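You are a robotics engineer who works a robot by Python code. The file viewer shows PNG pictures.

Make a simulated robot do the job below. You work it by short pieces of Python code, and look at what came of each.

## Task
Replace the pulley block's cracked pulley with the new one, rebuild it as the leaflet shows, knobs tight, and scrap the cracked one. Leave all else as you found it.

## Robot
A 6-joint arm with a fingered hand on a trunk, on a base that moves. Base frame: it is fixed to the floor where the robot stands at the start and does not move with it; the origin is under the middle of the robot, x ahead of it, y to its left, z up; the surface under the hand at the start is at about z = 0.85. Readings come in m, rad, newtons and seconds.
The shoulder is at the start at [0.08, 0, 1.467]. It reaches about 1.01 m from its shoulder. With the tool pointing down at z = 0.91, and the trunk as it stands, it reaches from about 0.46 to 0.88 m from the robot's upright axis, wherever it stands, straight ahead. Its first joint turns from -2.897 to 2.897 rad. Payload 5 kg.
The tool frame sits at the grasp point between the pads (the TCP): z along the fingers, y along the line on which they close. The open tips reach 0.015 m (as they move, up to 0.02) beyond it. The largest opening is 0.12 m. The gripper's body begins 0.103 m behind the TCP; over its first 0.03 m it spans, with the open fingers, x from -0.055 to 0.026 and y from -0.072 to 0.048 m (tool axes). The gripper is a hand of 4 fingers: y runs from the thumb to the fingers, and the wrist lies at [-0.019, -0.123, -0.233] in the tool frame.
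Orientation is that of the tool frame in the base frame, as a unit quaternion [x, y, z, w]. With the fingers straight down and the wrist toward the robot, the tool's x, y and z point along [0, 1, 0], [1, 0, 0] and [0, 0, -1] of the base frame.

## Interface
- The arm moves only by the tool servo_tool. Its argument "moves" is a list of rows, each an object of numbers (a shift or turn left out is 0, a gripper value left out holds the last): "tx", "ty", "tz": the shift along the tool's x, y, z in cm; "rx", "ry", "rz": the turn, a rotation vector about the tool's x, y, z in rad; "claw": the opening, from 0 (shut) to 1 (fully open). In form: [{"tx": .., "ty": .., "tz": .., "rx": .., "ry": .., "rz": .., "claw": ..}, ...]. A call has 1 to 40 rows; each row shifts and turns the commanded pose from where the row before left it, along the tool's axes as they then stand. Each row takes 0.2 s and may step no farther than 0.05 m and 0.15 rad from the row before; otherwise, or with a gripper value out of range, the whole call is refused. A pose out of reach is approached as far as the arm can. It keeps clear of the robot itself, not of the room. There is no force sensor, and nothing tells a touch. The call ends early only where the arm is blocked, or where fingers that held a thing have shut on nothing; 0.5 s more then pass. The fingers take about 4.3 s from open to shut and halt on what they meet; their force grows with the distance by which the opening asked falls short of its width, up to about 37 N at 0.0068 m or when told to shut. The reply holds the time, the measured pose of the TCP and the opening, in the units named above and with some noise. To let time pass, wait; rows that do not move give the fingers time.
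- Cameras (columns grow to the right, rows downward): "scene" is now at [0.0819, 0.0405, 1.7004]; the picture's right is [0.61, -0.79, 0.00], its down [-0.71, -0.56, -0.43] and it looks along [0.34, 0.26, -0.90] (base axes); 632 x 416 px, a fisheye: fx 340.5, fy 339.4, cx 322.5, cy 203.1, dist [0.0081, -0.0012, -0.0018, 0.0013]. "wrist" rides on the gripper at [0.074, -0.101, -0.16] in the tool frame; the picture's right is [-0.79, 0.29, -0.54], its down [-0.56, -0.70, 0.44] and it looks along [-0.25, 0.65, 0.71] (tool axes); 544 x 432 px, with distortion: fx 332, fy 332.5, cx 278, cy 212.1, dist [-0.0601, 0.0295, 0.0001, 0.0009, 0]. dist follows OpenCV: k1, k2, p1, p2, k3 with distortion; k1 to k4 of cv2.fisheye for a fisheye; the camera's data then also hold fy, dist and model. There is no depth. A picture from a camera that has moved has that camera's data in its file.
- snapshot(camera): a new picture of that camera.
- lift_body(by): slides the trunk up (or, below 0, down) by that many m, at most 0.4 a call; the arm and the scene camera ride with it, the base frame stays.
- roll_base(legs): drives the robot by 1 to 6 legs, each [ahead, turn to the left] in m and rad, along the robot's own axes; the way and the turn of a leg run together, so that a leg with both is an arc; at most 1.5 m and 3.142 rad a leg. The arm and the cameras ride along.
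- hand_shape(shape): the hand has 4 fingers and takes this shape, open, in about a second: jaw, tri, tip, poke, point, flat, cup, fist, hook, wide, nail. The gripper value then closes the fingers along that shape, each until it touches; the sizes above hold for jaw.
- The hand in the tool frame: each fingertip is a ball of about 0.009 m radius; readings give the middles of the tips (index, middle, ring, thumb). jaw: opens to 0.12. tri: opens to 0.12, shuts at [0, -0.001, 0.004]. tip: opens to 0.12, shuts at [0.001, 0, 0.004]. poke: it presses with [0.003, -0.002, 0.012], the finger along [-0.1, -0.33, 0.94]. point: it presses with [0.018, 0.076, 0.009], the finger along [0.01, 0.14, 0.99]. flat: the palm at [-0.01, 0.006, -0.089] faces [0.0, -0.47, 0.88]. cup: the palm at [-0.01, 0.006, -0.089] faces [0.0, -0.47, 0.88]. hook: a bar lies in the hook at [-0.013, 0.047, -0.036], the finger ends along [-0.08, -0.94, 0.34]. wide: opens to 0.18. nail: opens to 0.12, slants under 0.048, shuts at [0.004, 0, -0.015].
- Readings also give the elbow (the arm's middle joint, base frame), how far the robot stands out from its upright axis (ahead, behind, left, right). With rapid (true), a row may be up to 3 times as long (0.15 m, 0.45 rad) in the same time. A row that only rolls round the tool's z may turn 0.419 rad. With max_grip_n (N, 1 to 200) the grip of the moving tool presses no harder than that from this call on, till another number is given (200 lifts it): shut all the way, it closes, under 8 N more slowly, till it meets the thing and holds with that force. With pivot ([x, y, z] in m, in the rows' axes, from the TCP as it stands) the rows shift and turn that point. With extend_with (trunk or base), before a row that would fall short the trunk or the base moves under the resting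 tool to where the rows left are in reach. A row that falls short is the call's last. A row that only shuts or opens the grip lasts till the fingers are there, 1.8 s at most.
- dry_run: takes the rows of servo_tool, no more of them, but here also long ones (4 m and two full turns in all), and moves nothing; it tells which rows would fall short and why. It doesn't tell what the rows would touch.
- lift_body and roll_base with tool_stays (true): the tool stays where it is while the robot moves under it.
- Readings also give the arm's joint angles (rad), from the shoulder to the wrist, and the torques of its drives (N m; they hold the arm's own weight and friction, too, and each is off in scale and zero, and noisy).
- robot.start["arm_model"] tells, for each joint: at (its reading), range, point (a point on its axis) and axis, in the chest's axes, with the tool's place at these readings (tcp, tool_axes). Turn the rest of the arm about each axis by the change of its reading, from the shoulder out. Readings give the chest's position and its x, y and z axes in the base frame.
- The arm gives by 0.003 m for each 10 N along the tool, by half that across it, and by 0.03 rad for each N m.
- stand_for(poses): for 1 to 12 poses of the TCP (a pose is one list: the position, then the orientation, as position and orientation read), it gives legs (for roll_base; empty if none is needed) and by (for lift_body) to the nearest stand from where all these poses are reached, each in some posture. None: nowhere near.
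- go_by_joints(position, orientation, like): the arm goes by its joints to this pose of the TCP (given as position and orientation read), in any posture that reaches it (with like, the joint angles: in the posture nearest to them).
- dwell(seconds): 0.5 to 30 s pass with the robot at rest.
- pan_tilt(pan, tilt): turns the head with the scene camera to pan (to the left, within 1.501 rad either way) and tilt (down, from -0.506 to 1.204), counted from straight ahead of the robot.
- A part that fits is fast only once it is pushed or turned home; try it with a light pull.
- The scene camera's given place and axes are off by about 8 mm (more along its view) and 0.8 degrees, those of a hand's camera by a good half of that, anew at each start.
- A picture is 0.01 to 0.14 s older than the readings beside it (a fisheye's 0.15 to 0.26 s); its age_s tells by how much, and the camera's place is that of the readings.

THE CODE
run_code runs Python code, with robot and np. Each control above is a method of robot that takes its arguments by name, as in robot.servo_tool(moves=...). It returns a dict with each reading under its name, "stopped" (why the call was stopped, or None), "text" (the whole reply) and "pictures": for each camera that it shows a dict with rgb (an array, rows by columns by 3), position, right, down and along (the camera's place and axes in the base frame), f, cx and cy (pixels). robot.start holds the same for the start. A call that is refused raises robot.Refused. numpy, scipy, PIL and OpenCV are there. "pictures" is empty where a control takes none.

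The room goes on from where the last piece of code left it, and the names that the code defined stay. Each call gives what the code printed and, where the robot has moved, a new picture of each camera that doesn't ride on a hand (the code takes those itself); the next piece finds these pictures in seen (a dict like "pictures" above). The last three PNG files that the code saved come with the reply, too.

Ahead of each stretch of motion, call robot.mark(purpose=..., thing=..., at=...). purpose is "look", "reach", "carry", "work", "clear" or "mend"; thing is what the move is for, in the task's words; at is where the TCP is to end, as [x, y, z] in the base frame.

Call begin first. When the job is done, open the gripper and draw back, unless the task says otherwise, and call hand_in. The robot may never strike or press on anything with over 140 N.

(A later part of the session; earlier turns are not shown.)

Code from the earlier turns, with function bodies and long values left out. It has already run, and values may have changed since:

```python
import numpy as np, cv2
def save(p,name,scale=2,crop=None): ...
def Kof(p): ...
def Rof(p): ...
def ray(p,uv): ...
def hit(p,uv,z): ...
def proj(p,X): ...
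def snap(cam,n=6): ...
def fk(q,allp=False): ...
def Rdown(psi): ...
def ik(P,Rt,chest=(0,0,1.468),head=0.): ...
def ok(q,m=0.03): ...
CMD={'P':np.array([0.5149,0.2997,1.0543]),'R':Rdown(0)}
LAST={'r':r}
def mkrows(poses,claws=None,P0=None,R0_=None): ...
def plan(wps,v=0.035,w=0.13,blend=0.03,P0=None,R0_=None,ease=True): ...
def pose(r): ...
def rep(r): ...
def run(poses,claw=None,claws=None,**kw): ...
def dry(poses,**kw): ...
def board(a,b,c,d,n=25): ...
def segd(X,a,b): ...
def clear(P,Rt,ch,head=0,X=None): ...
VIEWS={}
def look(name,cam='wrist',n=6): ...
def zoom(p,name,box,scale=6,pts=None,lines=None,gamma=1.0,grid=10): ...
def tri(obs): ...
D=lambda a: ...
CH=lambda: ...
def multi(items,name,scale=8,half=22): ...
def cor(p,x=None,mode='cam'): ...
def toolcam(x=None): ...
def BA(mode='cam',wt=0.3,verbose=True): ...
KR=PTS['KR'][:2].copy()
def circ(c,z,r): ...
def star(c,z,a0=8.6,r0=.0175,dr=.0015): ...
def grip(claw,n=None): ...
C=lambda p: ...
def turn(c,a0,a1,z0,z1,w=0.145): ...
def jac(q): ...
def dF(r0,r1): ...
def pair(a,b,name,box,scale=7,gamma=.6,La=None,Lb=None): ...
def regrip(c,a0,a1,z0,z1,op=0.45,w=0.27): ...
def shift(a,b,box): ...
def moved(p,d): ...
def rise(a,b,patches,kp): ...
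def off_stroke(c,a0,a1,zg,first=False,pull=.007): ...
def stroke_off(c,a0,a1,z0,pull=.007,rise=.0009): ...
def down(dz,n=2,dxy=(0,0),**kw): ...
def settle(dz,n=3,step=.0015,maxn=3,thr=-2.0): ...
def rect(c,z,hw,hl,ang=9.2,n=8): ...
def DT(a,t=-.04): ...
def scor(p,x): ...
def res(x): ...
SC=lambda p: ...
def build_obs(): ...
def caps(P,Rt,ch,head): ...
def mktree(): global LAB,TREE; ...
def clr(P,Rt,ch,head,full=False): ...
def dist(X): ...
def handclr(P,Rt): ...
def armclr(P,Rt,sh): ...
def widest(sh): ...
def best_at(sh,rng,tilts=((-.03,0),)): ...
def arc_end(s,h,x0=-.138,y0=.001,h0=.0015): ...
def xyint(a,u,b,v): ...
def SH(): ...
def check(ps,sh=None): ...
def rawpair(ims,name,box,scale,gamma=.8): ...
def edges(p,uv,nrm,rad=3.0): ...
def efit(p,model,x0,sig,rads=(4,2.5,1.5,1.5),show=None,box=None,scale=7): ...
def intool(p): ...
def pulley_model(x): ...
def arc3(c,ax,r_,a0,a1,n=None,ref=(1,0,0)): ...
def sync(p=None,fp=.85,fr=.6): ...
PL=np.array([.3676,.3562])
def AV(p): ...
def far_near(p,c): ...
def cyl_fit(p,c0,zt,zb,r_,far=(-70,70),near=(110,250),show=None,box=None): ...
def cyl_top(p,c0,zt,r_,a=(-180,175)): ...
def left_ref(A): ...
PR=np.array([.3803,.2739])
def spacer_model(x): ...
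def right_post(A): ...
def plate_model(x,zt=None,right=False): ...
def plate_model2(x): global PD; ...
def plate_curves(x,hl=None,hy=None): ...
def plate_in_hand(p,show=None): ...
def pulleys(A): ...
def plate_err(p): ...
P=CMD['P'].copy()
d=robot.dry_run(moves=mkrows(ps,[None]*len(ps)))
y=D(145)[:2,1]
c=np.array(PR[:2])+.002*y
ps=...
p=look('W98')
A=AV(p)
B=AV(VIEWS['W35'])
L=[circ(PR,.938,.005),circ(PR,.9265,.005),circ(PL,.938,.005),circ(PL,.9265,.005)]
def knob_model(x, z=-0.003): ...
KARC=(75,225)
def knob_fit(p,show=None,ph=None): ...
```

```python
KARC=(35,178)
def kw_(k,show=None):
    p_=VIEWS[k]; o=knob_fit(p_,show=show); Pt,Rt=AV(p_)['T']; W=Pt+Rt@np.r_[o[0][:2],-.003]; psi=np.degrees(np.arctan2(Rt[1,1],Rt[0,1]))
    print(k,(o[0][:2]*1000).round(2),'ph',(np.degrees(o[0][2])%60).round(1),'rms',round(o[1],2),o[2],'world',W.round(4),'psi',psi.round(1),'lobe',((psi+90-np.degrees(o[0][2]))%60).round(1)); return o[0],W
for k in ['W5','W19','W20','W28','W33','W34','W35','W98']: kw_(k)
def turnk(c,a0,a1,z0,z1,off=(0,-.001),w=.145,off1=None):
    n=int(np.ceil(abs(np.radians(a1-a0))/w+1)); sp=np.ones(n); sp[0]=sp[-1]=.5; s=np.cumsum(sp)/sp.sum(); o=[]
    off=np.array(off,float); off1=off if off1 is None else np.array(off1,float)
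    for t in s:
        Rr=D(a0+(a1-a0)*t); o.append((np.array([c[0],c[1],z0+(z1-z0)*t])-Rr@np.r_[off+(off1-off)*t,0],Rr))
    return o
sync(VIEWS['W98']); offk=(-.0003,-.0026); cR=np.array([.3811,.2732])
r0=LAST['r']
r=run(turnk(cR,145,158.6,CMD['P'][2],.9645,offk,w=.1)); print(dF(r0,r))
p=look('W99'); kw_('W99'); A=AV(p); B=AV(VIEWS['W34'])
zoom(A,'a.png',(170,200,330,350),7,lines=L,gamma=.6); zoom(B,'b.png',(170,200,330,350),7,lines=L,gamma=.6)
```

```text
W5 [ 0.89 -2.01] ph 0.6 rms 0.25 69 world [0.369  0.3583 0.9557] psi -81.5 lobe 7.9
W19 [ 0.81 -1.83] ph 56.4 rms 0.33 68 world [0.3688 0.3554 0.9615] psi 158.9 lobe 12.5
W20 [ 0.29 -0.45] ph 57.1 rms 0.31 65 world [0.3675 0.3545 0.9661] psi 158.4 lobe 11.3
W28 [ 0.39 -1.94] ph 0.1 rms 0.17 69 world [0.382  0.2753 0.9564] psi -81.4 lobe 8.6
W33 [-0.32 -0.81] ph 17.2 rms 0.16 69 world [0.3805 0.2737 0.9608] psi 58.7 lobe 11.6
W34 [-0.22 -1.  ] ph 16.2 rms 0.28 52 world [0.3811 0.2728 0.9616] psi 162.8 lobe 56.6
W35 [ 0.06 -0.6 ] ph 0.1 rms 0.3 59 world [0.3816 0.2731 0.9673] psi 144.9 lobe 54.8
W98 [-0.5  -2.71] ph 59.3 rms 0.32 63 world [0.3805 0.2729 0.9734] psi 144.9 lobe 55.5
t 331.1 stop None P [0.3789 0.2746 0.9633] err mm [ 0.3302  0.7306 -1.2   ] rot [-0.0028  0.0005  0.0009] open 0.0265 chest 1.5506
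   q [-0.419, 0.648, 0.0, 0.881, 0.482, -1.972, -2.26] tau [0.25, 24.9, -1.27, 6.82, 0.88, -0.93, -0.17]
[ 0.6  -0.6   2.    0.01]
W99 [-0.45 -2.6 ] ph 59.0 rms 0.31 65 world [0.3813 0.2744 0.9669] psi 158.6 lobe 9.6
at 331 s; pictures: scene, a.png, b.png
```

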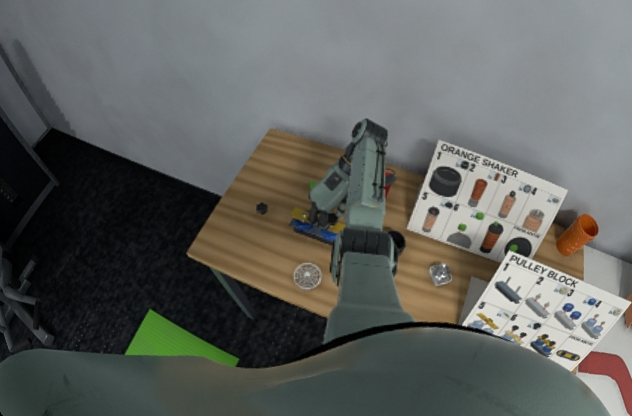

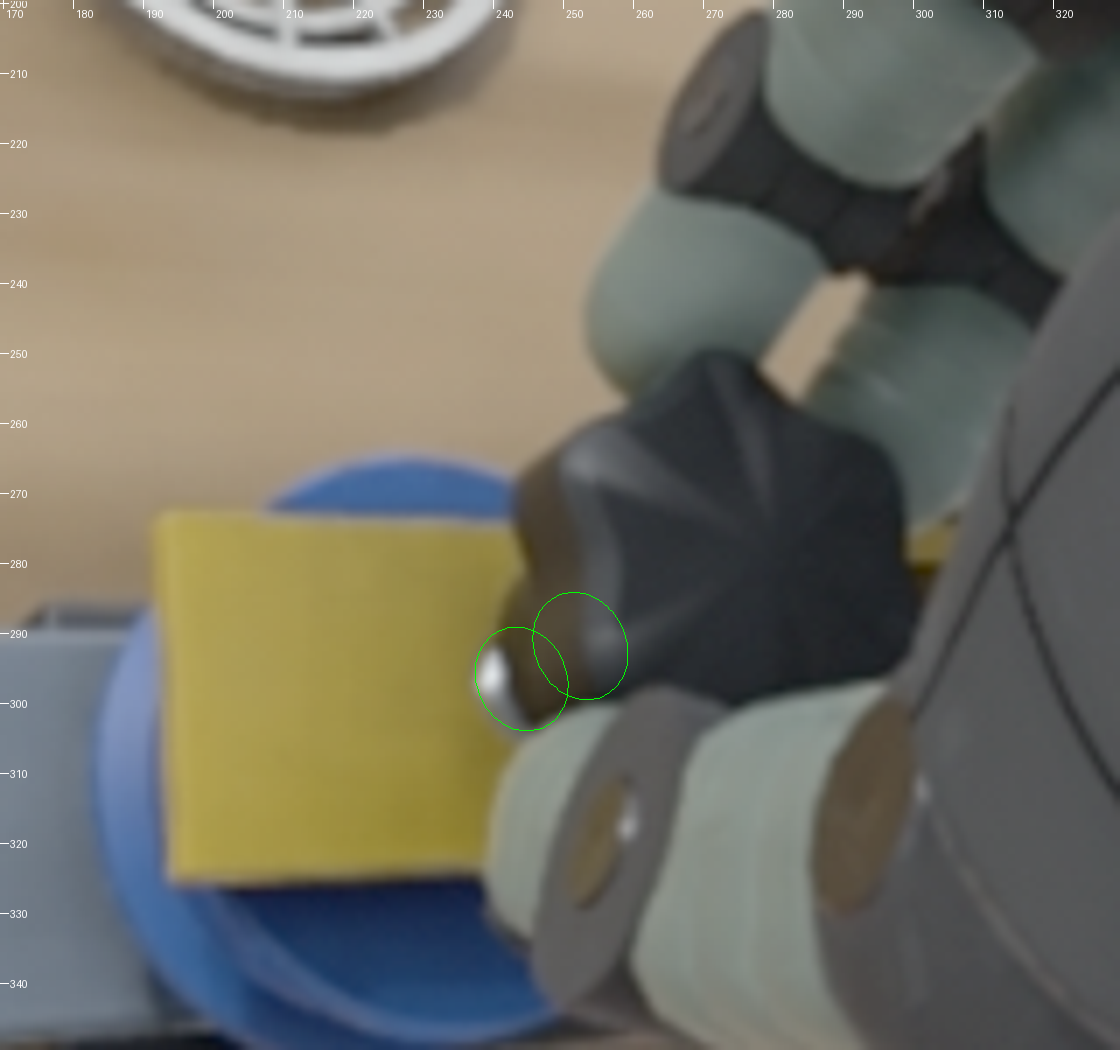

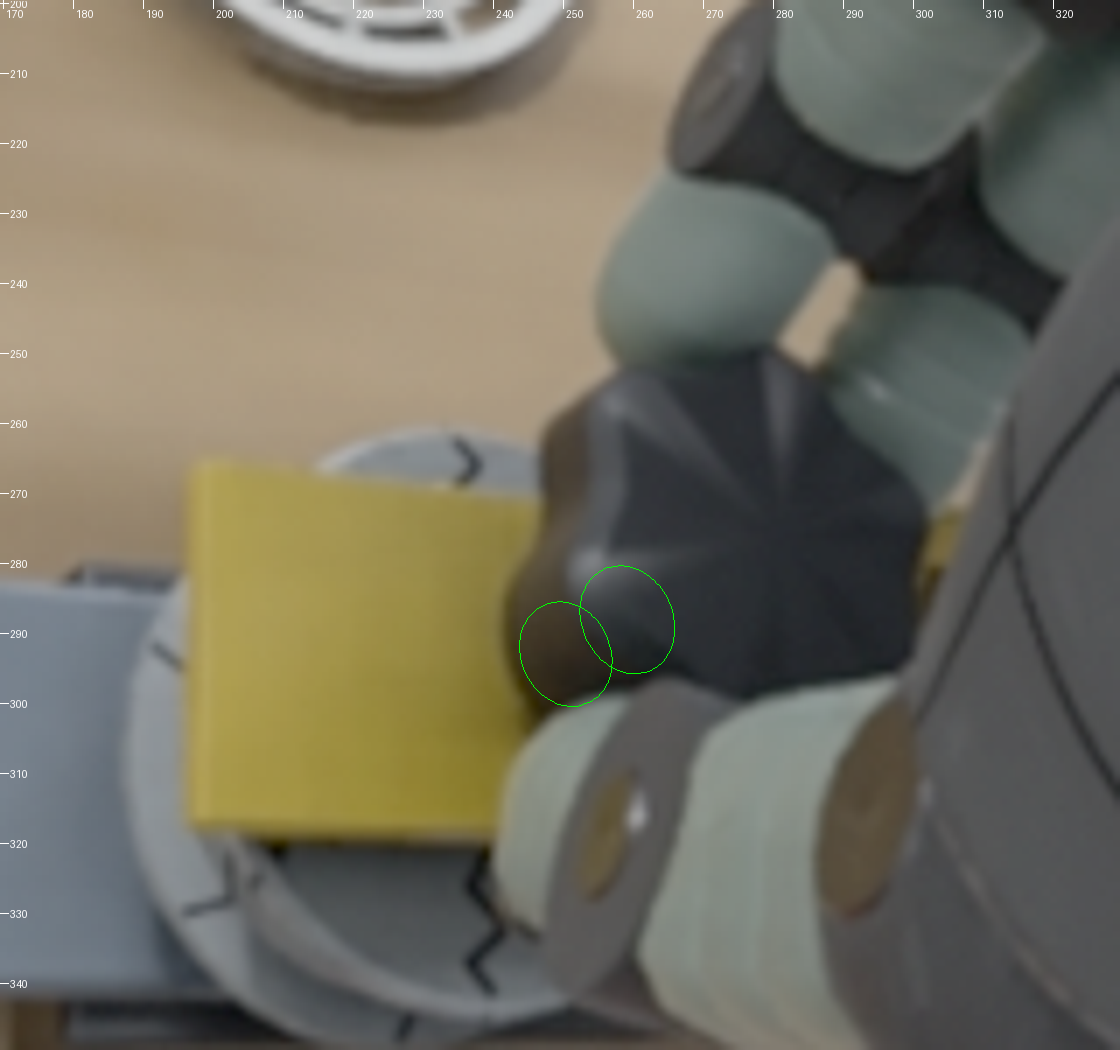

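```python
r0=LAST['r']
r=down(.002,1,dxy=(-.0006,-.0003))
print(settle(.004,2,step=.001,maxn=2,thr=-2.5)); print(dF(r0,LAST['r']))
p=look('W100'); kw_('W100'); A=AV(p)
zoom(A,'a.png',(170,200,330,350),7,lines=L,gamma=.6)
```

```text
t 331.8 stop None P [0.3784 0.2741 0.9637] err mm [0.4302 0.5306 1.2   ] rot [-0.0028  0.0005 -0.0019] open 0.0265 chest 1.5506
   q [-0.419, 0.648, 0.0, 0.876, 0.482, -1.969, -2.262] tau [1.22, 23.63, -0.94, 6.85, 0.82, -1.0, -0.23]
   moved mm [-0.5 -0.5  0.4] dF [-0.17 -0.73 -1.01  0.06]
t 332.4 stop None P [0.3788 0.274  0.9594] err mm [0.8302 0.4306 0.9   ] rot [-0.0028  0.0005 -0.0019] open 0.0262 chest 1.5509
   q [-0.419, 0.651, 0.0, 0.862, 0.478, -1.958, -2.269] tau [-1.64, 22.85, -0.54, 6.17, 1.38, -0.49, -0.26]
   moved mm [ 0.4 -0.1 -4.3] dF [-1.28  3.74 -2.61 -0.07]
contact -2.61 -0.00029999999999997043
True
[-1.46  3.02 -3.61 -0.01]
W100 [-0.68 -2.56] ph 57.8 rms 0.38 64 world [0.3813 0.273  0.9614] psi 158.6 lobe 10.7
at 332 s; pictures: scene, a.png
```

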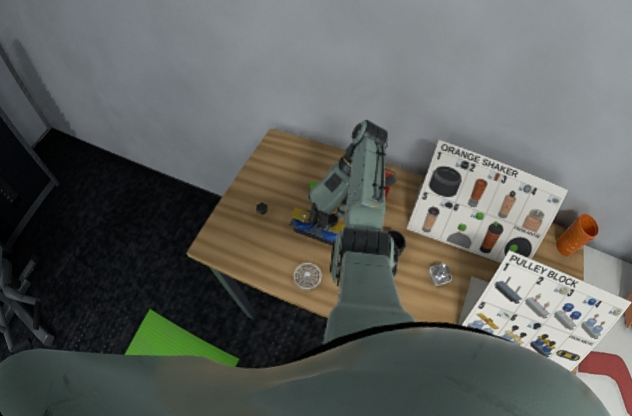

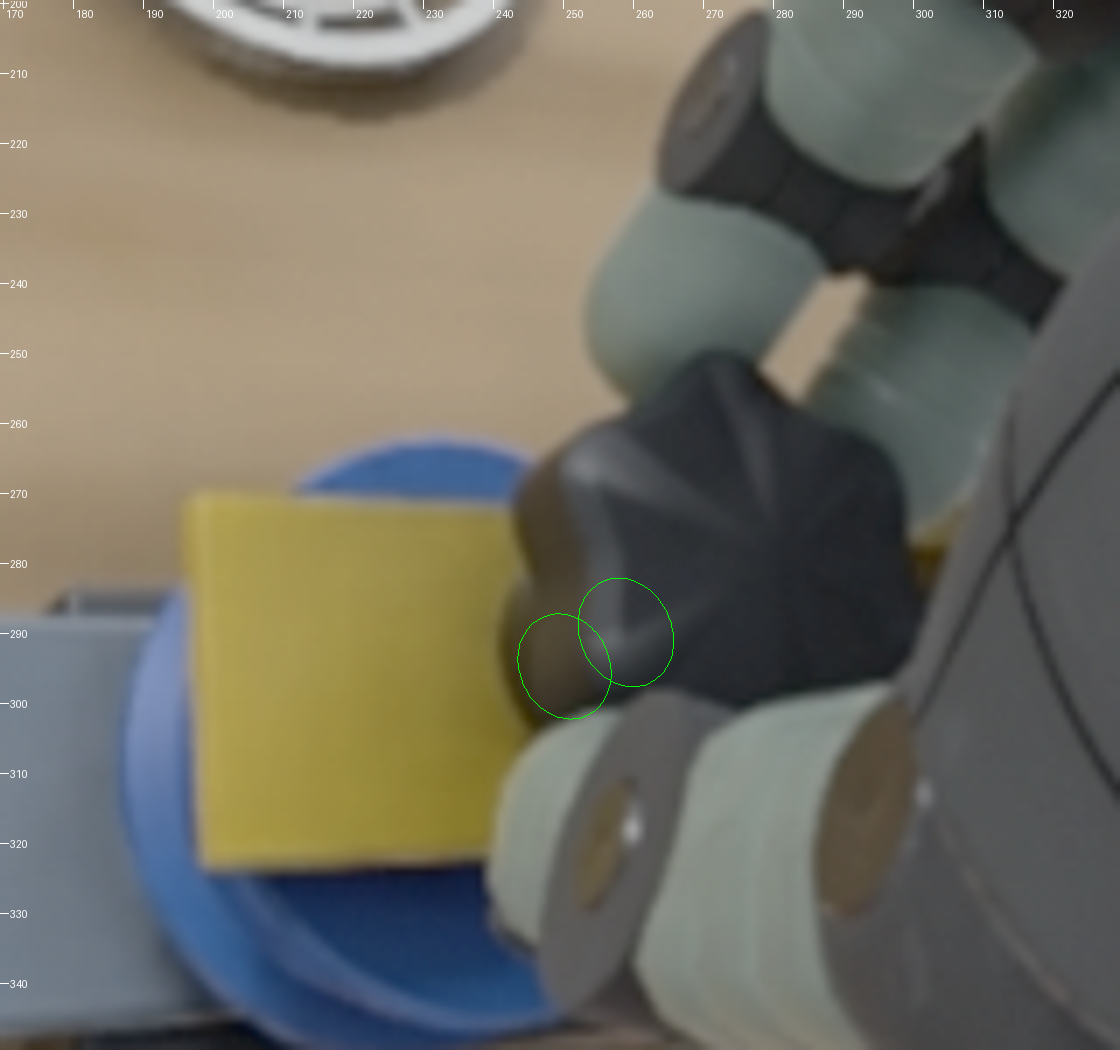

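```python
robot.mark(purpose="work",thing="right knob: screw it down tight",at=[0.381,0.274,0.954])
CMD['P']=CMD['P']+np.array([.0005,.0005,0]); print(CMD['P']+CMD['R']@np.r_[offk,0])
cR=np.array([.3810,.2735]); r0=LAST['r']
ps=turnk(cR,158.6,-81.4,.9580,.9571,(-.0006,-.0025),w=.145,off1=(0,-.002))
r=run(ps)
p=look('W101'); kw_('W101','b.png'); A=AV(p)
rawpair([VIEWS['W28'],p],'a.png',(190,210,330,350),6,gamma=.6)
```

```text
[0.381  0.2734 0.9585]
t 338.7 stop None P [0.3831 0.2705 0.9584] err mm [ 1.8009 -1.0225  1.3   ] rot [-0.002  -0.0002 -0.0039] open 0.0259 chest 1.5512
   q [-0.771, 0.478, 0.0, 1.157, -0.569, -1.984, 2.053] tau [0.89, 18.22, -0.43, 6.19, -0.94, -1.65, -0.44]
W101 [-0.59 -2.98] ph 56.6 rms 0.39 63 world [0.3818 0.2743 0.9605] psi -81.5 lobe 11.9
at 339 s; pictures: scene, b.png, a.png
```

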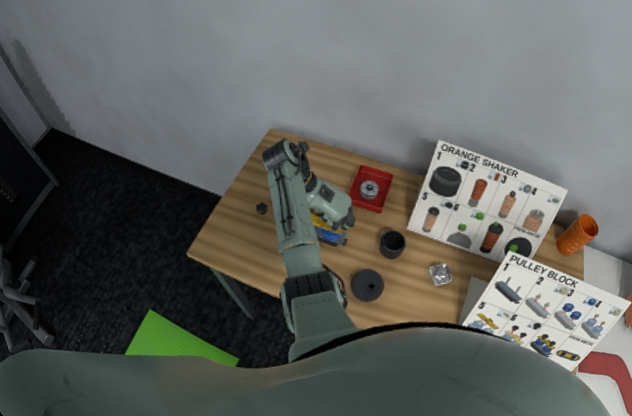

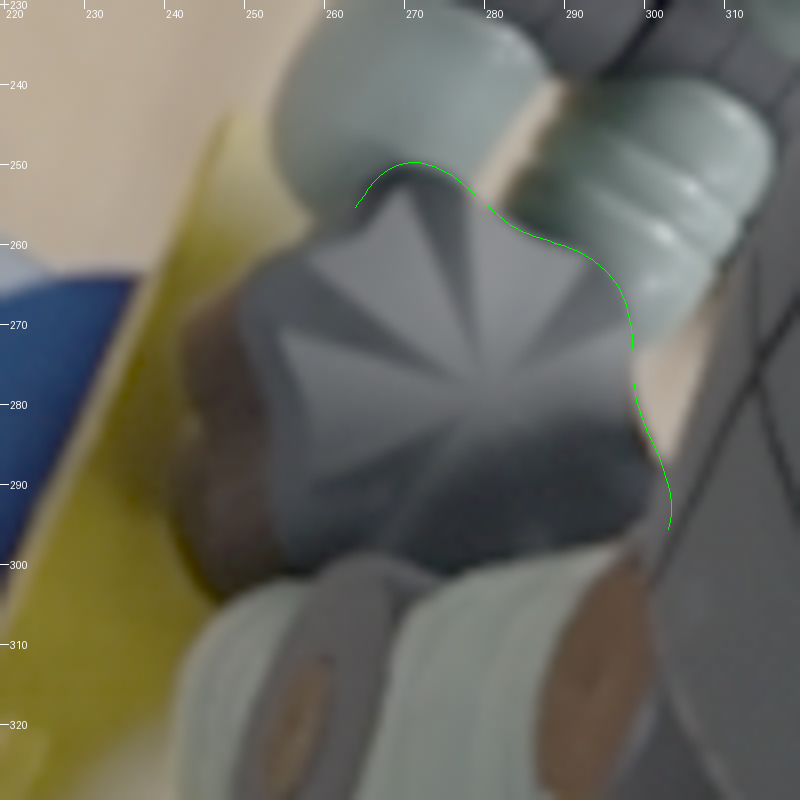

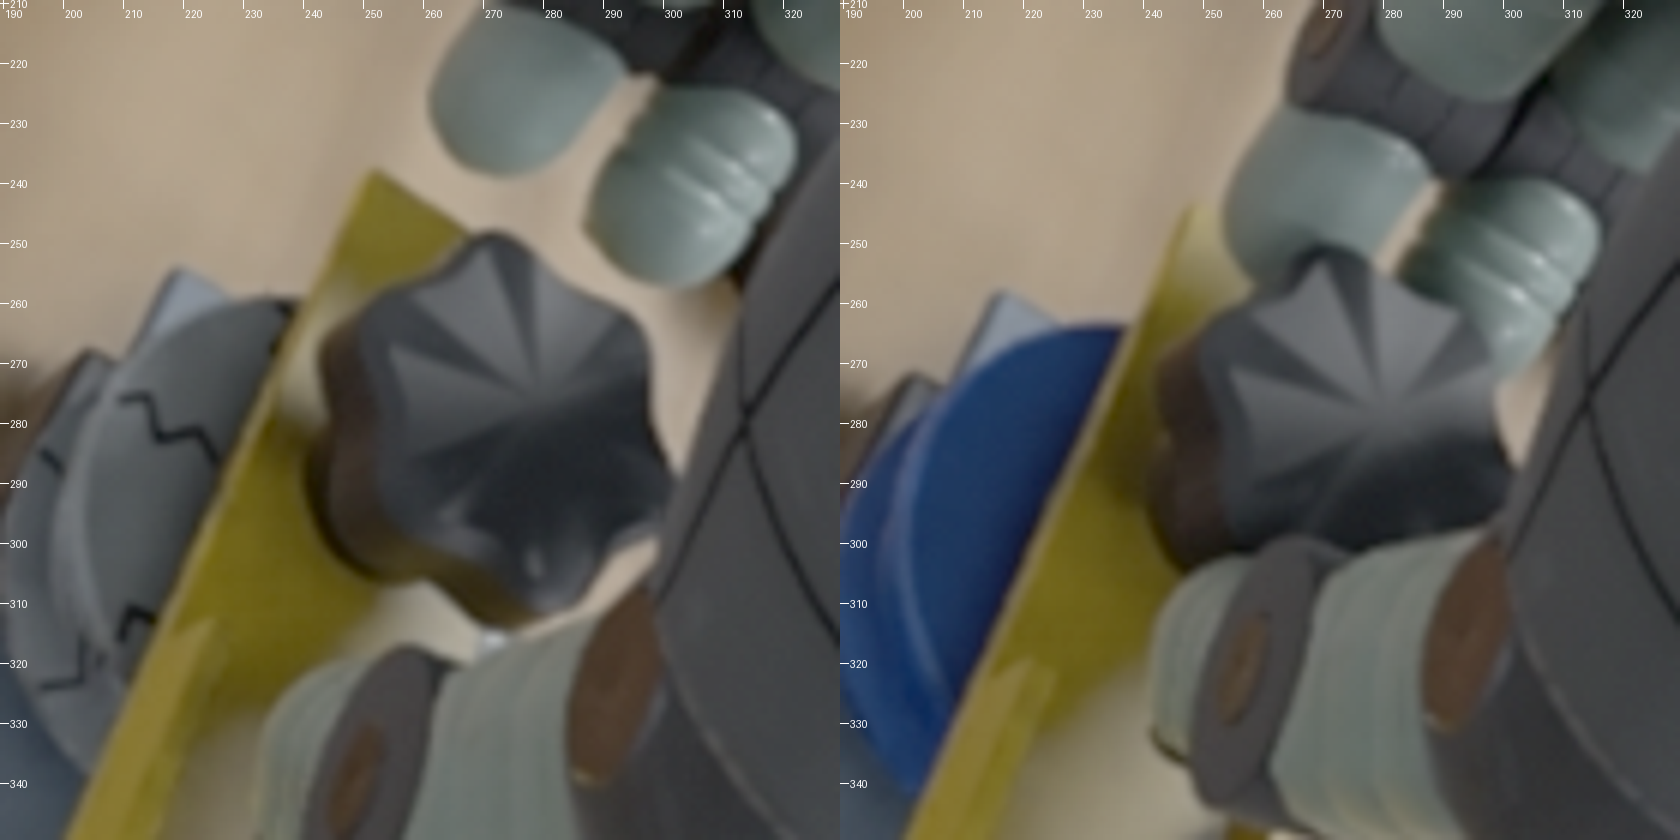

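```python
def back(c,a0,a1,z,off=(0,-.0015),op=.45,w=.27):
    off0=(CMD['R'].T@(np.r_[c,CMD['P'][2]]-CMD['P']))[:2]
    ps=[(CMD['P'].copy(),CMD['R'])]+turnk(c,a0,a1,CMD['P'][2],z,off0,w=w,off1=off)
    return run(ps,claw=op)
r=back(cR,-81.4,158.6,.9574)
p=look('W102'); kw_('W102','b.png'); print(AV(p)['T'][0],CMD['P'])
rawpair([VIEWS['W100'],p],'a.png',(190,210,330,350),6,gamma=.6)
```

```text
t 343.9 stop None P [0.3811 0.2735 0.9579] err mm [ 1.4966 -0.5473  0.5   ] rot [0.0038 0.005  0.0009] open 0.0547 chest 1.5514
   q [-0.415, 0.66, 0.0, 0.843, 0.482, -1.951, -2.278] tau [0.05, 24.36, -0.94, 6.75, 0.89, -0.83, -0.12]
W102 [ 1.09 -2.08] ph 57.4 rms 0.31 69 world [0.3817 0.2721 0.961 ] psi 158.7 lobe 11.3
[0.3802 0.2739 0.958 ] [0.3796 0.274  0.9574]
at 344 s; pictures: scene, b.png, a.png
```

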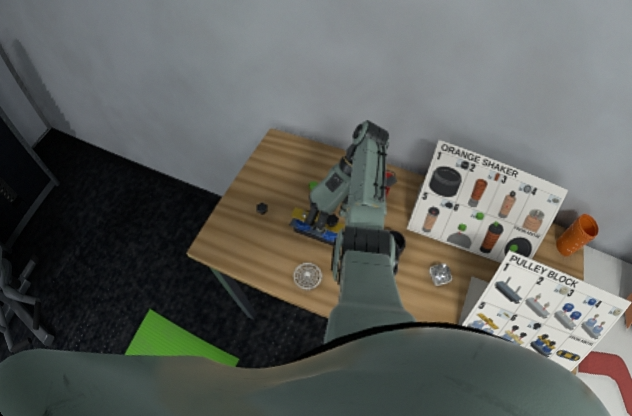

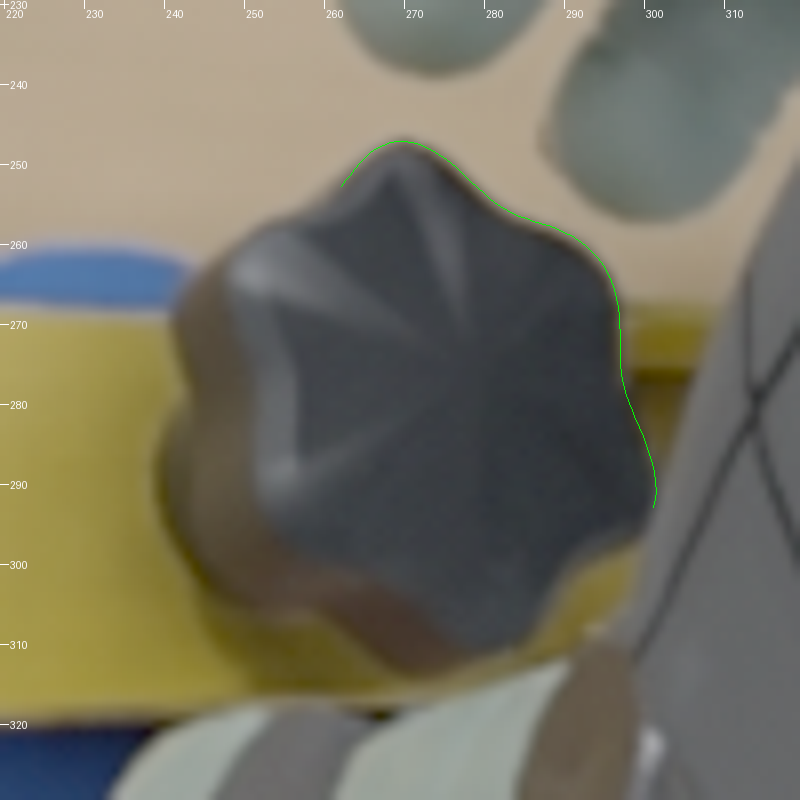

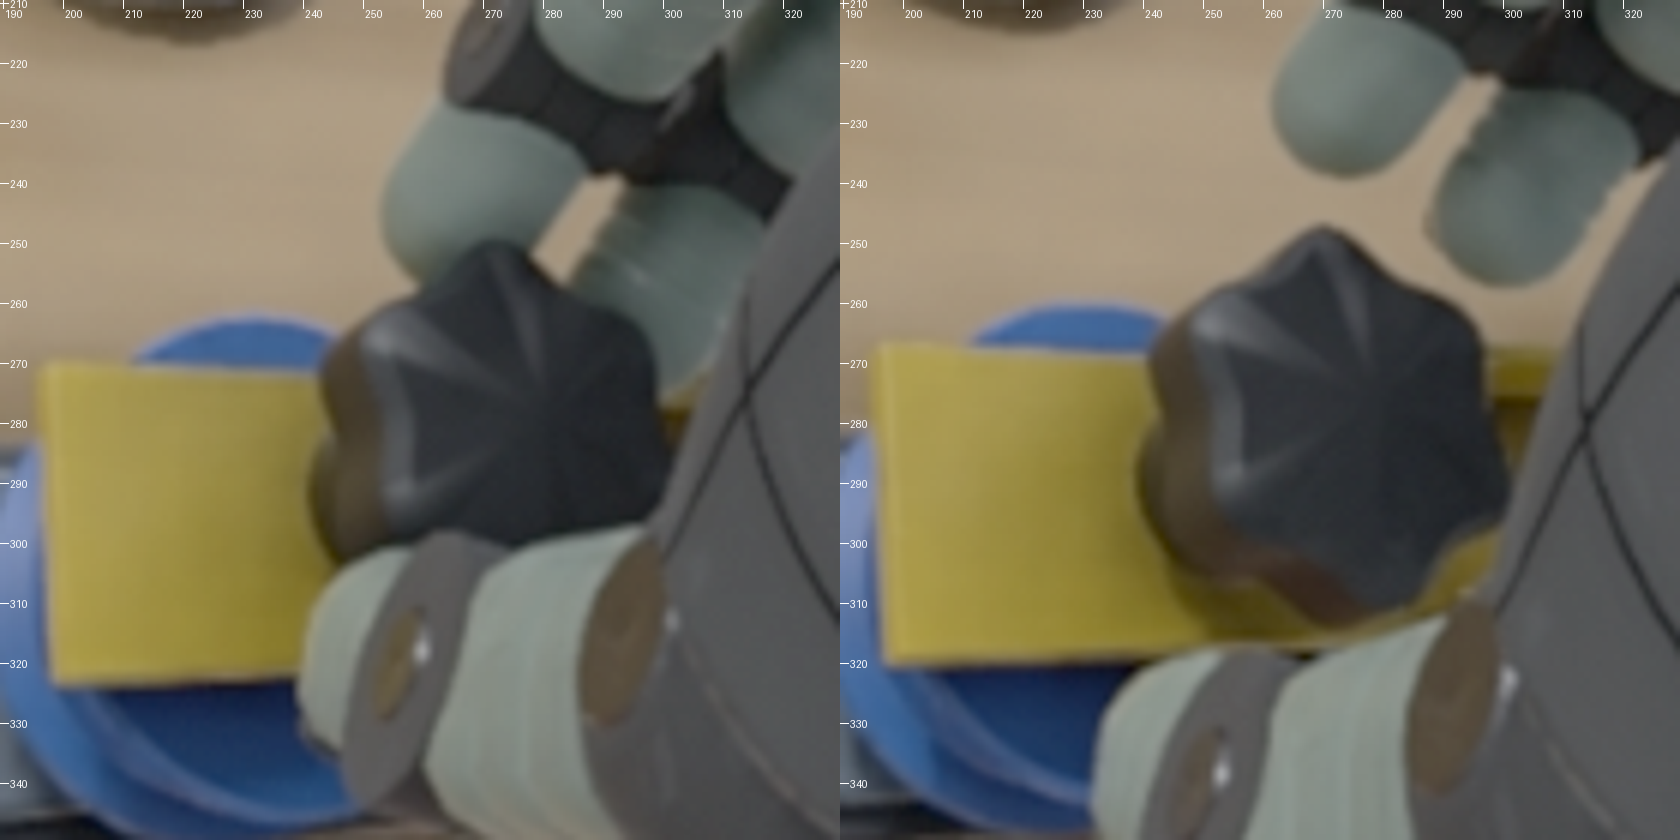

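```python
def relsh(a,b,pb):
    a_,b_=VIEWS[a],VIEWS[b]
    ka,kb=[proj(intool(p_),np.r_[knob_fit(p_)[0][:2],-.003]) for p_ in (a_,b_)]
    s=shift(a_,b_,pb); q=intool(a_); e=proj(q,[0,-.002,-.002])-proj(q,[0,-.002,-.003])
    d=(kb-ka)-1.1*s; print(a,b,'knob',(kb-ka).round(2),'plate',s,'sunk mm',round(float(d@e/(e@e)),2))
PB1=(190,258,236,328)
relsh('W100','W102',PB1)
CMD['P']=CMD['P']+np.array([.0005,0,.0006])
def stroke(c,z0,z1,a0=158.6,a1=-81.4,w=.145,off=(0,-.0015),n=22):
    r0=grip(0,n)
    off0=(CMD['R'].T@(np.r_[c,CMD['P'][2]]-CMD['P']))[:2]
    r=run(turnk(c,a0,a1,z0,z1,off0,w=w,off1=off)); return r0,r
stroke(cR,CMD['P'][2],.9569,w=.18)
p=look('W103'); kw_('W103')
r=back(cR,-81.4,158.6,.9566)
p=look('W104'); kw_('W104','b.png'); print(AV(p)['T'][0],CMD['P'])
relsh('W100','W104',PB1)
rawpair([VIEWS['W102'],p],'a.png',(190,210,330,350),6,gamma=.6)
```

```text
W100 W102 knob [-2.18 -2.25] plate [-1.12 -3.02] sunk mm 1.26
t 345.8 stop None P [0.38   0.2737 0.9577] err mm [-0.1034 -0.3473 -0.3   ] rot [ 0.0011  0.0056 -0.0008] open 0.0268 chest 1.5514
   q [-0.415, 0.66, 0.0, 0.841, 0.48, -1.95, -2.274] tau [0.04, 25.36, -0.95, 7.27, 1.08, -0.96, -0.15]
   tips [[0.0116, 0.0227, 0.0057], [-0.0114, 0.0222, 0.0048], [-0.0332, -0.0075, -0.0727], [0.0, -0.0265, 0.0041]]
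t 351.3 stop None P [0.3808 0.2719 0.9563] err mm [-0.4243 -0.1169 -0.6   ] rot [0.     0.     0.0021] open 0.0261 chest 1.5514
   q [-0.773, 0.478, 0.0, 1.155, -0.565, -1.981, 2.053] tau [0.31, 20.6, -0.86, 7.3, -1.26, -0.89, -0.15]
W103 [ 0.75 -1.65] ph 57.9 rms 0.31 58 world [0.3807 0.2744 0.9594] psi -81.3 lobe 10.8
t 356.6 stop None P [0.3798 0.2749 0.9586] err mm [0.1966 0.8527 2.    ] rot [ 0.0056 -0.0011 -0.0008] open 0.0544 chest 1.5514
   q [-0.415, 0.653, 0.0, 0.857, 0.483, -1.951, -2.274] tau [-0.29, 24.54, -0.53, 6.33, 0.86, -0.96, -0.18]
W104 [ 1.25 -3.21] ph 58.3 rms 0.3 68 world [0.3821 0.2721 0.9609] psi 158.6 lobe 10.3
[0.3796 0.2744 0.9579] [0.3796 0.274  0.9566]
W100 W104 knob [-2.95 -0.76] plate [-1.4  -2.21] sunk mm 1.92
at 357 s; pictures: scene, b.png, a.png
```

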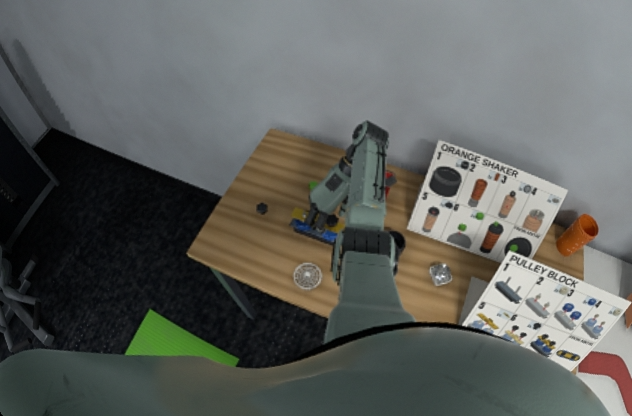

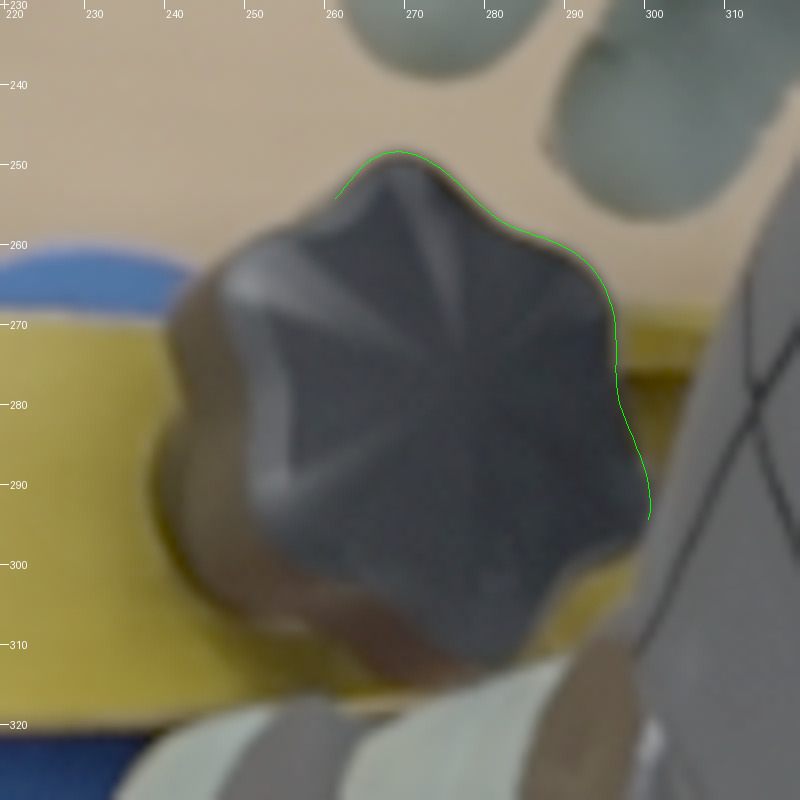

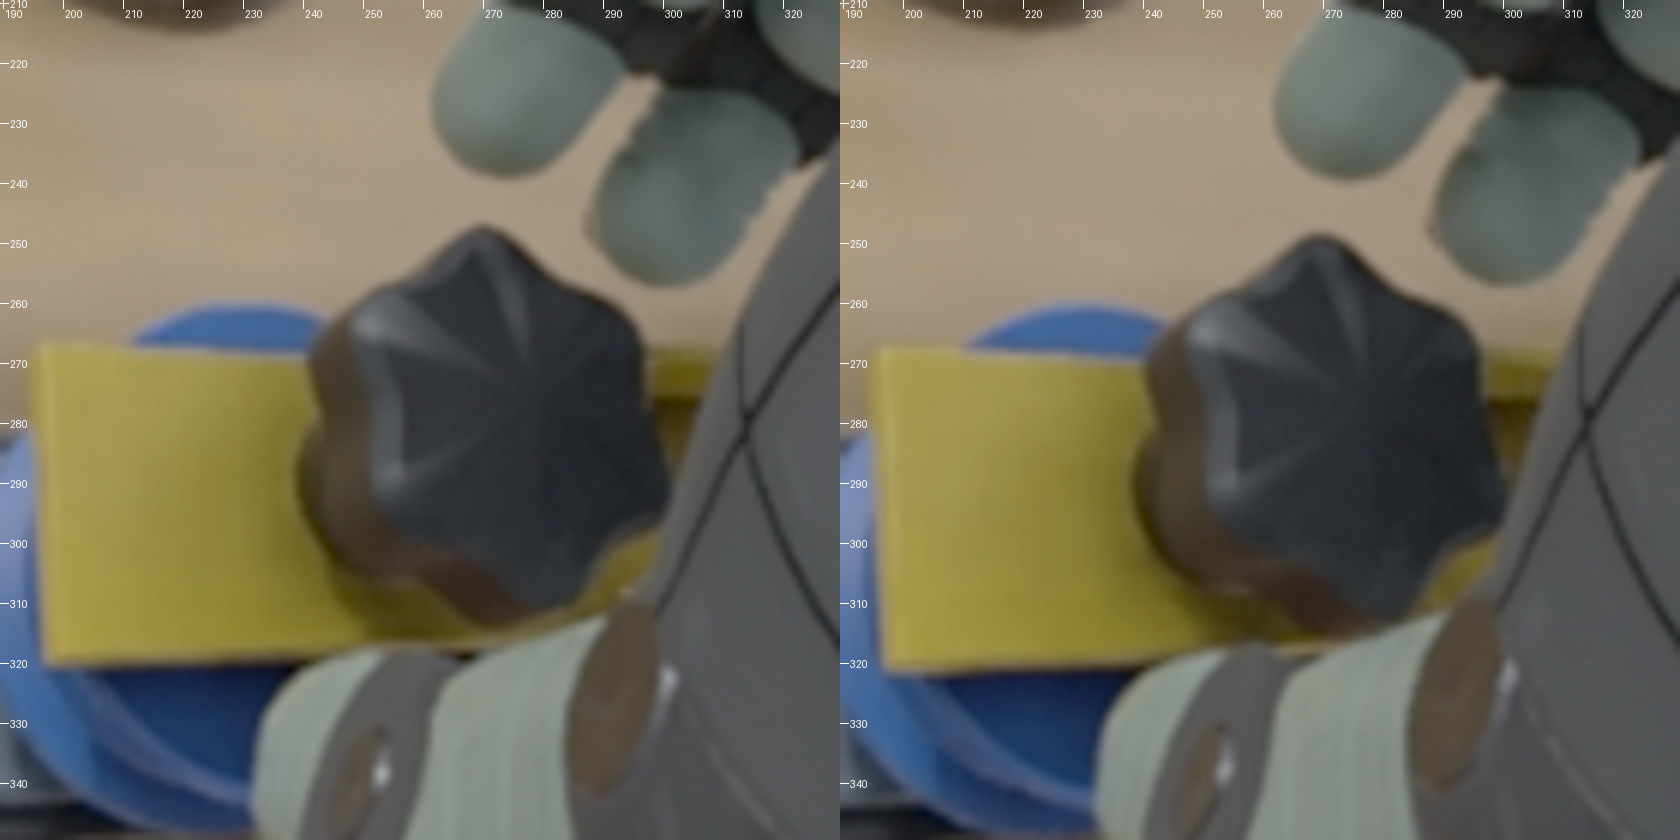

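```python
sync(VIEWS['W104'],fp=.7)
stroke(cR,CMD['P'][2],CMD['P'][2]-.0009,w=.18)
p=look('W105'); kw_('W105')
r=back(cR,-81.4,158.6,.9556)
p=look('W106'); kw_('W106'); print(AV(p)['T'][0],CMD['P']); relsh('W100','W106',PB1)
sync(p,fp=.6)
stroke(cR,CMD['P'][2],CMD['P'][2]-.0009,w=.18)
p=look('W107'); kw_('W107')
r=back(cR,-81.4,158.6,.9550)
p=look('W108'); kw_('W108'); print(AV(p)['T'][0],CMD['P']); relsh('W100','W108',PB1)
rawpair([VIEWS['W104'],p],'a.png',(190,210,330,350),6,gamma=.6)
rawpair([VIEWS['W28'],VIEWS['W107']],'b.png',(190,210,330,350),6,gamma=.6)
```

```text
t 358.7 stop None P [0.3803 0.2748 0.9583] err mm [0.6901 0.5076 0.7979] rot [ 0.0012  0.0003 -0.0058] open 0.0301 chest 1.5514
   q [-0.415, 0.653, 0.0, 0.853, 0.482, -1.95, -2.271] tau [0.12, 23.72, -0.61, 6.91, 1.09, -1.27, -0.13]
   tips [[0.0117, 0.0222, 0.003], [-0.0119, 0.0225, 0.0035], [-0.0333, -0.0087, -0.0713], [-0.0001, -0.0258, 0.0029]]
t 364.1 stop None P [0.3812 0.2718 0.9578] err mm [-0.0243 -0.2169  1.1979] rot [-0.0114 -0.0089 -0.0039] open 0.0276 chest 1.5494
   q [-0.775, 0.482, 0.0, 1.148, -0.574, -1.983, 2.059] tau [2.64, 22.63, -0.63, 8.12, -2.5, -0.94, -0.07]
W105 [ 0.81 -3.28] ph 57.5 rms 0.26 58 world [0.3812 0.2756 0.9604] psi -81.5 lobe 11.0
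t 369.3 stop None P [0.3795 0.273  0.957 ] err mm [-0.1034 -1.0473  1.4   ] rot [-0.0039  0.0022  0.0037] open 0.0538 chest 1.5513
   q [-0.417, 0.654, 0.0, 0.846, 0.473, -1.953, -2.278] tau [-0.07, 24.31, -0.51, 7.1, 0.86, -0.94, -0.19]
W106 [-1.04 -3.05] ph 58.2 rms 0.29 63 world [0.3818 0.2726 0.9593] psi 158.8 lobe 10.6
[0.3786 0.2727 0.9563] [0.3796 0.274  0.9556]
W100 W106 knob [0.26 1.02] plate [ 1.91 -0.74] sunk mm 2.35
t 371.4 stop None P [0.3797 0.2725 0.9567] err mm [ 0.7094 -0.7456  0.6712] rot [-0.0055  0.      0.0005] open 0.0289 chest 1.5513
   q [-0.417, 0.654, 0.0, 0.846, 0.473, -1.951, -2.274] tau [0.81, 25.17, -0.19, 8.09, 1.02, -1.08, -0.2]
   tips [[0.0115, 0.0202, 0.0039], [-0.0119, 0.0216, 0.0039], [-0.033, -0.0076, -0.0718], [0.0003, -0.0261, 0.0027]]
t 376.9 stop None P [0.3829 0.2721 0.9562] err mm [1.6757 0.0831 1.0712] rot [-0.0035 -0.0063 -0.0019] open 0.027 chest 1.5509
   q [-0.77, 0.482, 0.0, 1.145, -0.565, -1.974, 2.061] tau [0.1, 21.26, -0.9, 7.31, -0.98, -1.37, -0.28]
W107 [-1.1  -2.78] ph 57.6 rms 0.32 57 world [0.3817 0.2745 0.9581] psi -81.5 lobe 10.9
t 382.1 stop None P [0.3791 0.2747 0.9579] err mm [-0.5034  0.6527  2.9   ] rot [0.0017 0.0011 0.0009] open 0.0537 chest 1.5509
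   q [-0.417, 0.654, 0.0, 0.85, 0.48, -1.95, -2.278] tau [-0.05, 24.59, -0.47, 6.65, 0.83, -0.85, -0.16]
W108 [ 1.56 -4.42] ph 57.8 rms 0.34 70 world [0.3827 0.2723 0.9607] psi 158.7 lobe 10.9
[0.3792 0.2754 0.9577] [0.3796 0.274  0.955 ]
W100 W108 knob [-3.99  0.72] plate [-1.   -1.75] sunk mm 3.57
at 382 s; pictures: scene, a.png, b.png
```

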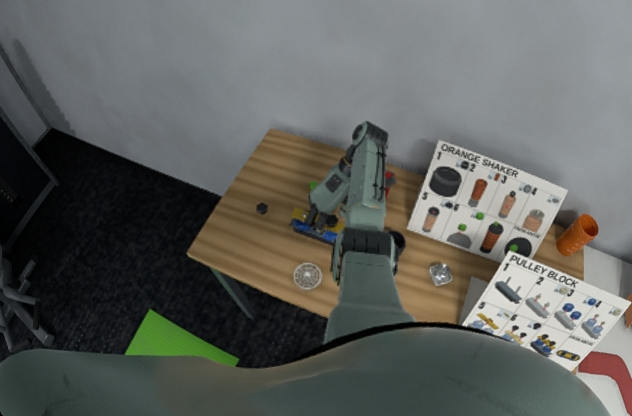

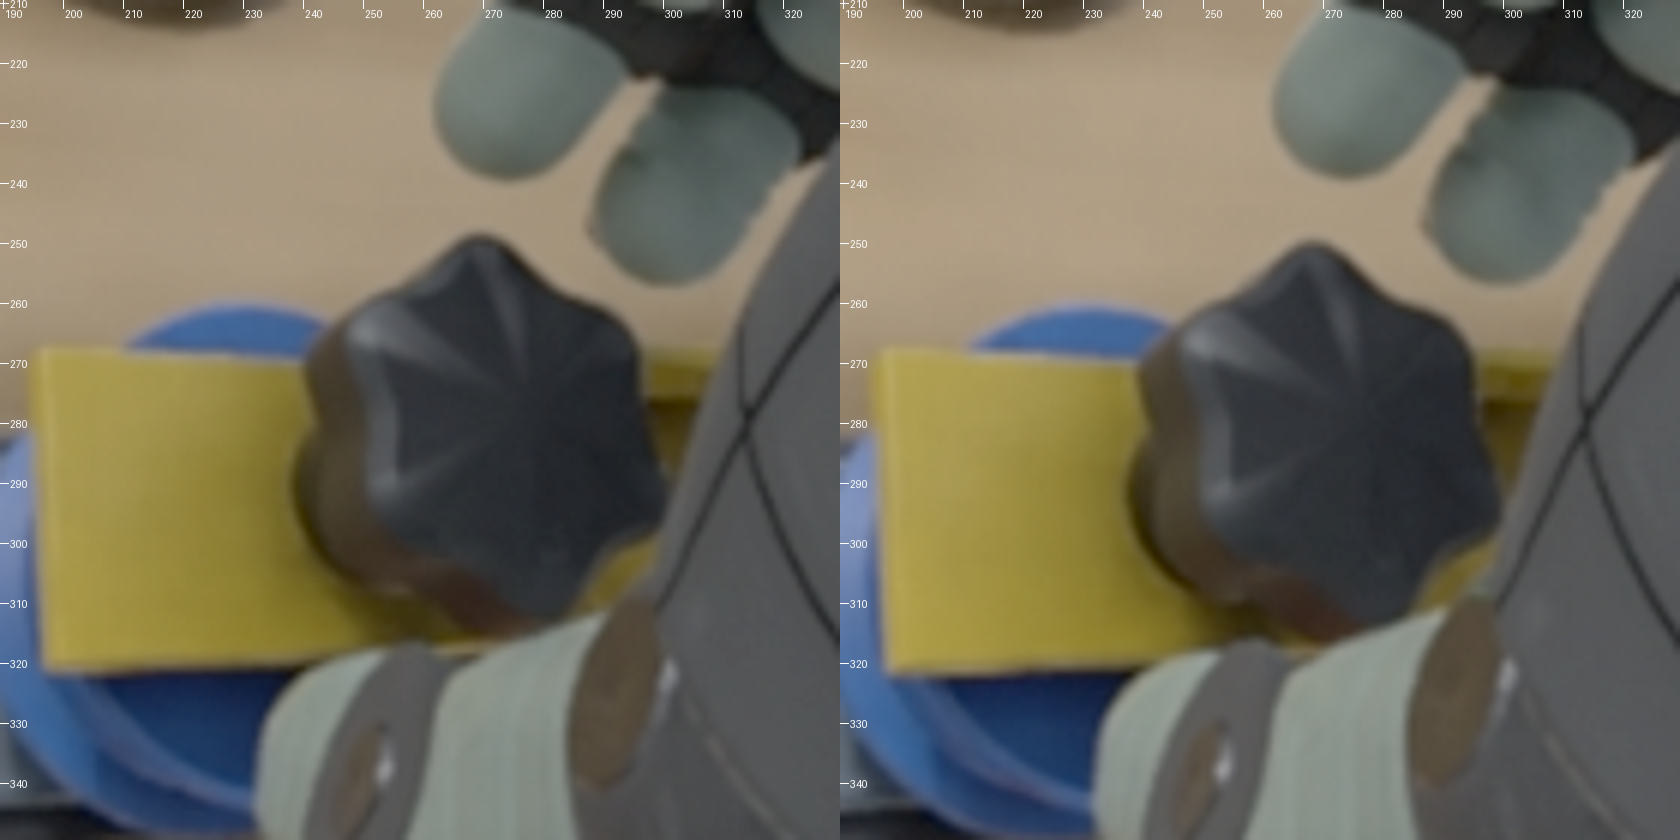

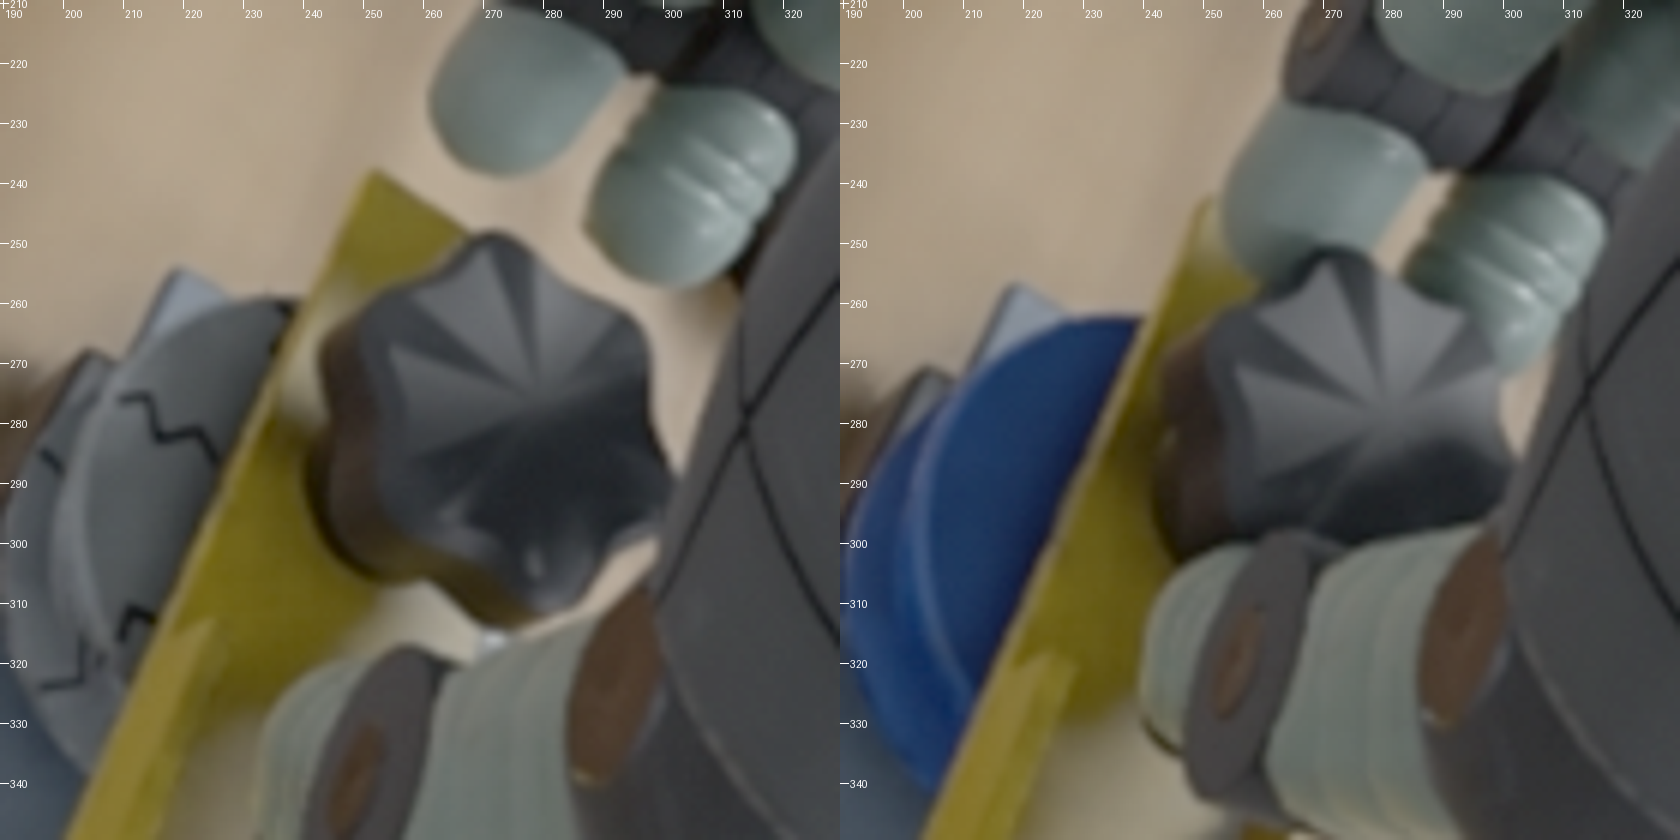

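```python
def centre_grip(p,ztop,zt,n,off=(0,-.0015)):
    """one small row that centres the hand on the knob, then shut"""
    sync(p,fp=.9); Pt,Rt=AV(p)['T']; q=intool(p); o=knob_fit(p)[0]
    uv=proj(q,np.r_[o[:2],-.003]); k=hit(q,uv,Pt[2]-ztop)
    d=Rt@np.r_[k[:2]-np.array(off),0]; d[2]=zt-CMD['P'][2]; print('centre by mm',(d*1000).round(1),'knob at',(Pt+Rt@k).round(4))
    P=CMD['P']+d
    if np.linalg.norm(d)>.0009: return run([(P,CMD['R']),(P,CMD['R'])],claws=[None,0],max_grip_n=n)
    return grip(0,n)
def spin(c,a0,a1,w=.18,off=(0,-.0015)):
    z=CMD['P'][2]; off0=(CMD['R'].T@(np.r_[c,z]-CMD['P']))[:2]
    return run(turnk(c,a0,a1,z,z-.00125*(a0-a1)/360,off0,w=w,off1=off0+(np.array(off)-off0)*min(1,abs(a0-a1)/180)))
centre_grip(VIEWS['W108'],.9574,.9553,22)
spin(cR,158.6,-81.4)
p=look('W109'); kw_('W109')
rawpair([VIEWS['W28'],VIEWS['W109']],'b.png',(190,210,330,350),6,gamma=.6)
```

```text
centre by mm [ 0.8 -0.4 -2.1] knob at [0.3813 0.2744 0.9574]
t 384.2 stop None P [0.3804 0.2733 0.9526] err mm [ 0.4456 -1.5406 -2.7   ] rot [-0.0029  0.001  -0.0021] open 0.0282 chest 1.5509
   q [-0.415, 0.658, 0.0, 0.833, 0.478, -1.939, -2.281] tau [0.69, 25.54, -0.59, 7.35, 0.9, -0.79, -0.17]
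t 389.6 stop None P [0.3818 0.272  0.9532] err mm [ 0.5757 -0.0169 -1.2667] rot [-0.0054 -0.0084 -0.01  ] open 0.0253 chest 1.5509
   q [-0.773, 0.482, 0.0, 1.136, -0.567, -1.974, 2.073] tau [1.4, 21.16, -1.21, 7.52, -1.7, -1.26, -0.17]
W109 [-0.83 -2.49] ph 55.4 rms 0.38 55 world [0.3803 0.2743 0.9558] psi -81.8 lobe 12.8
at 390 s; pictures: scene, b.png
```

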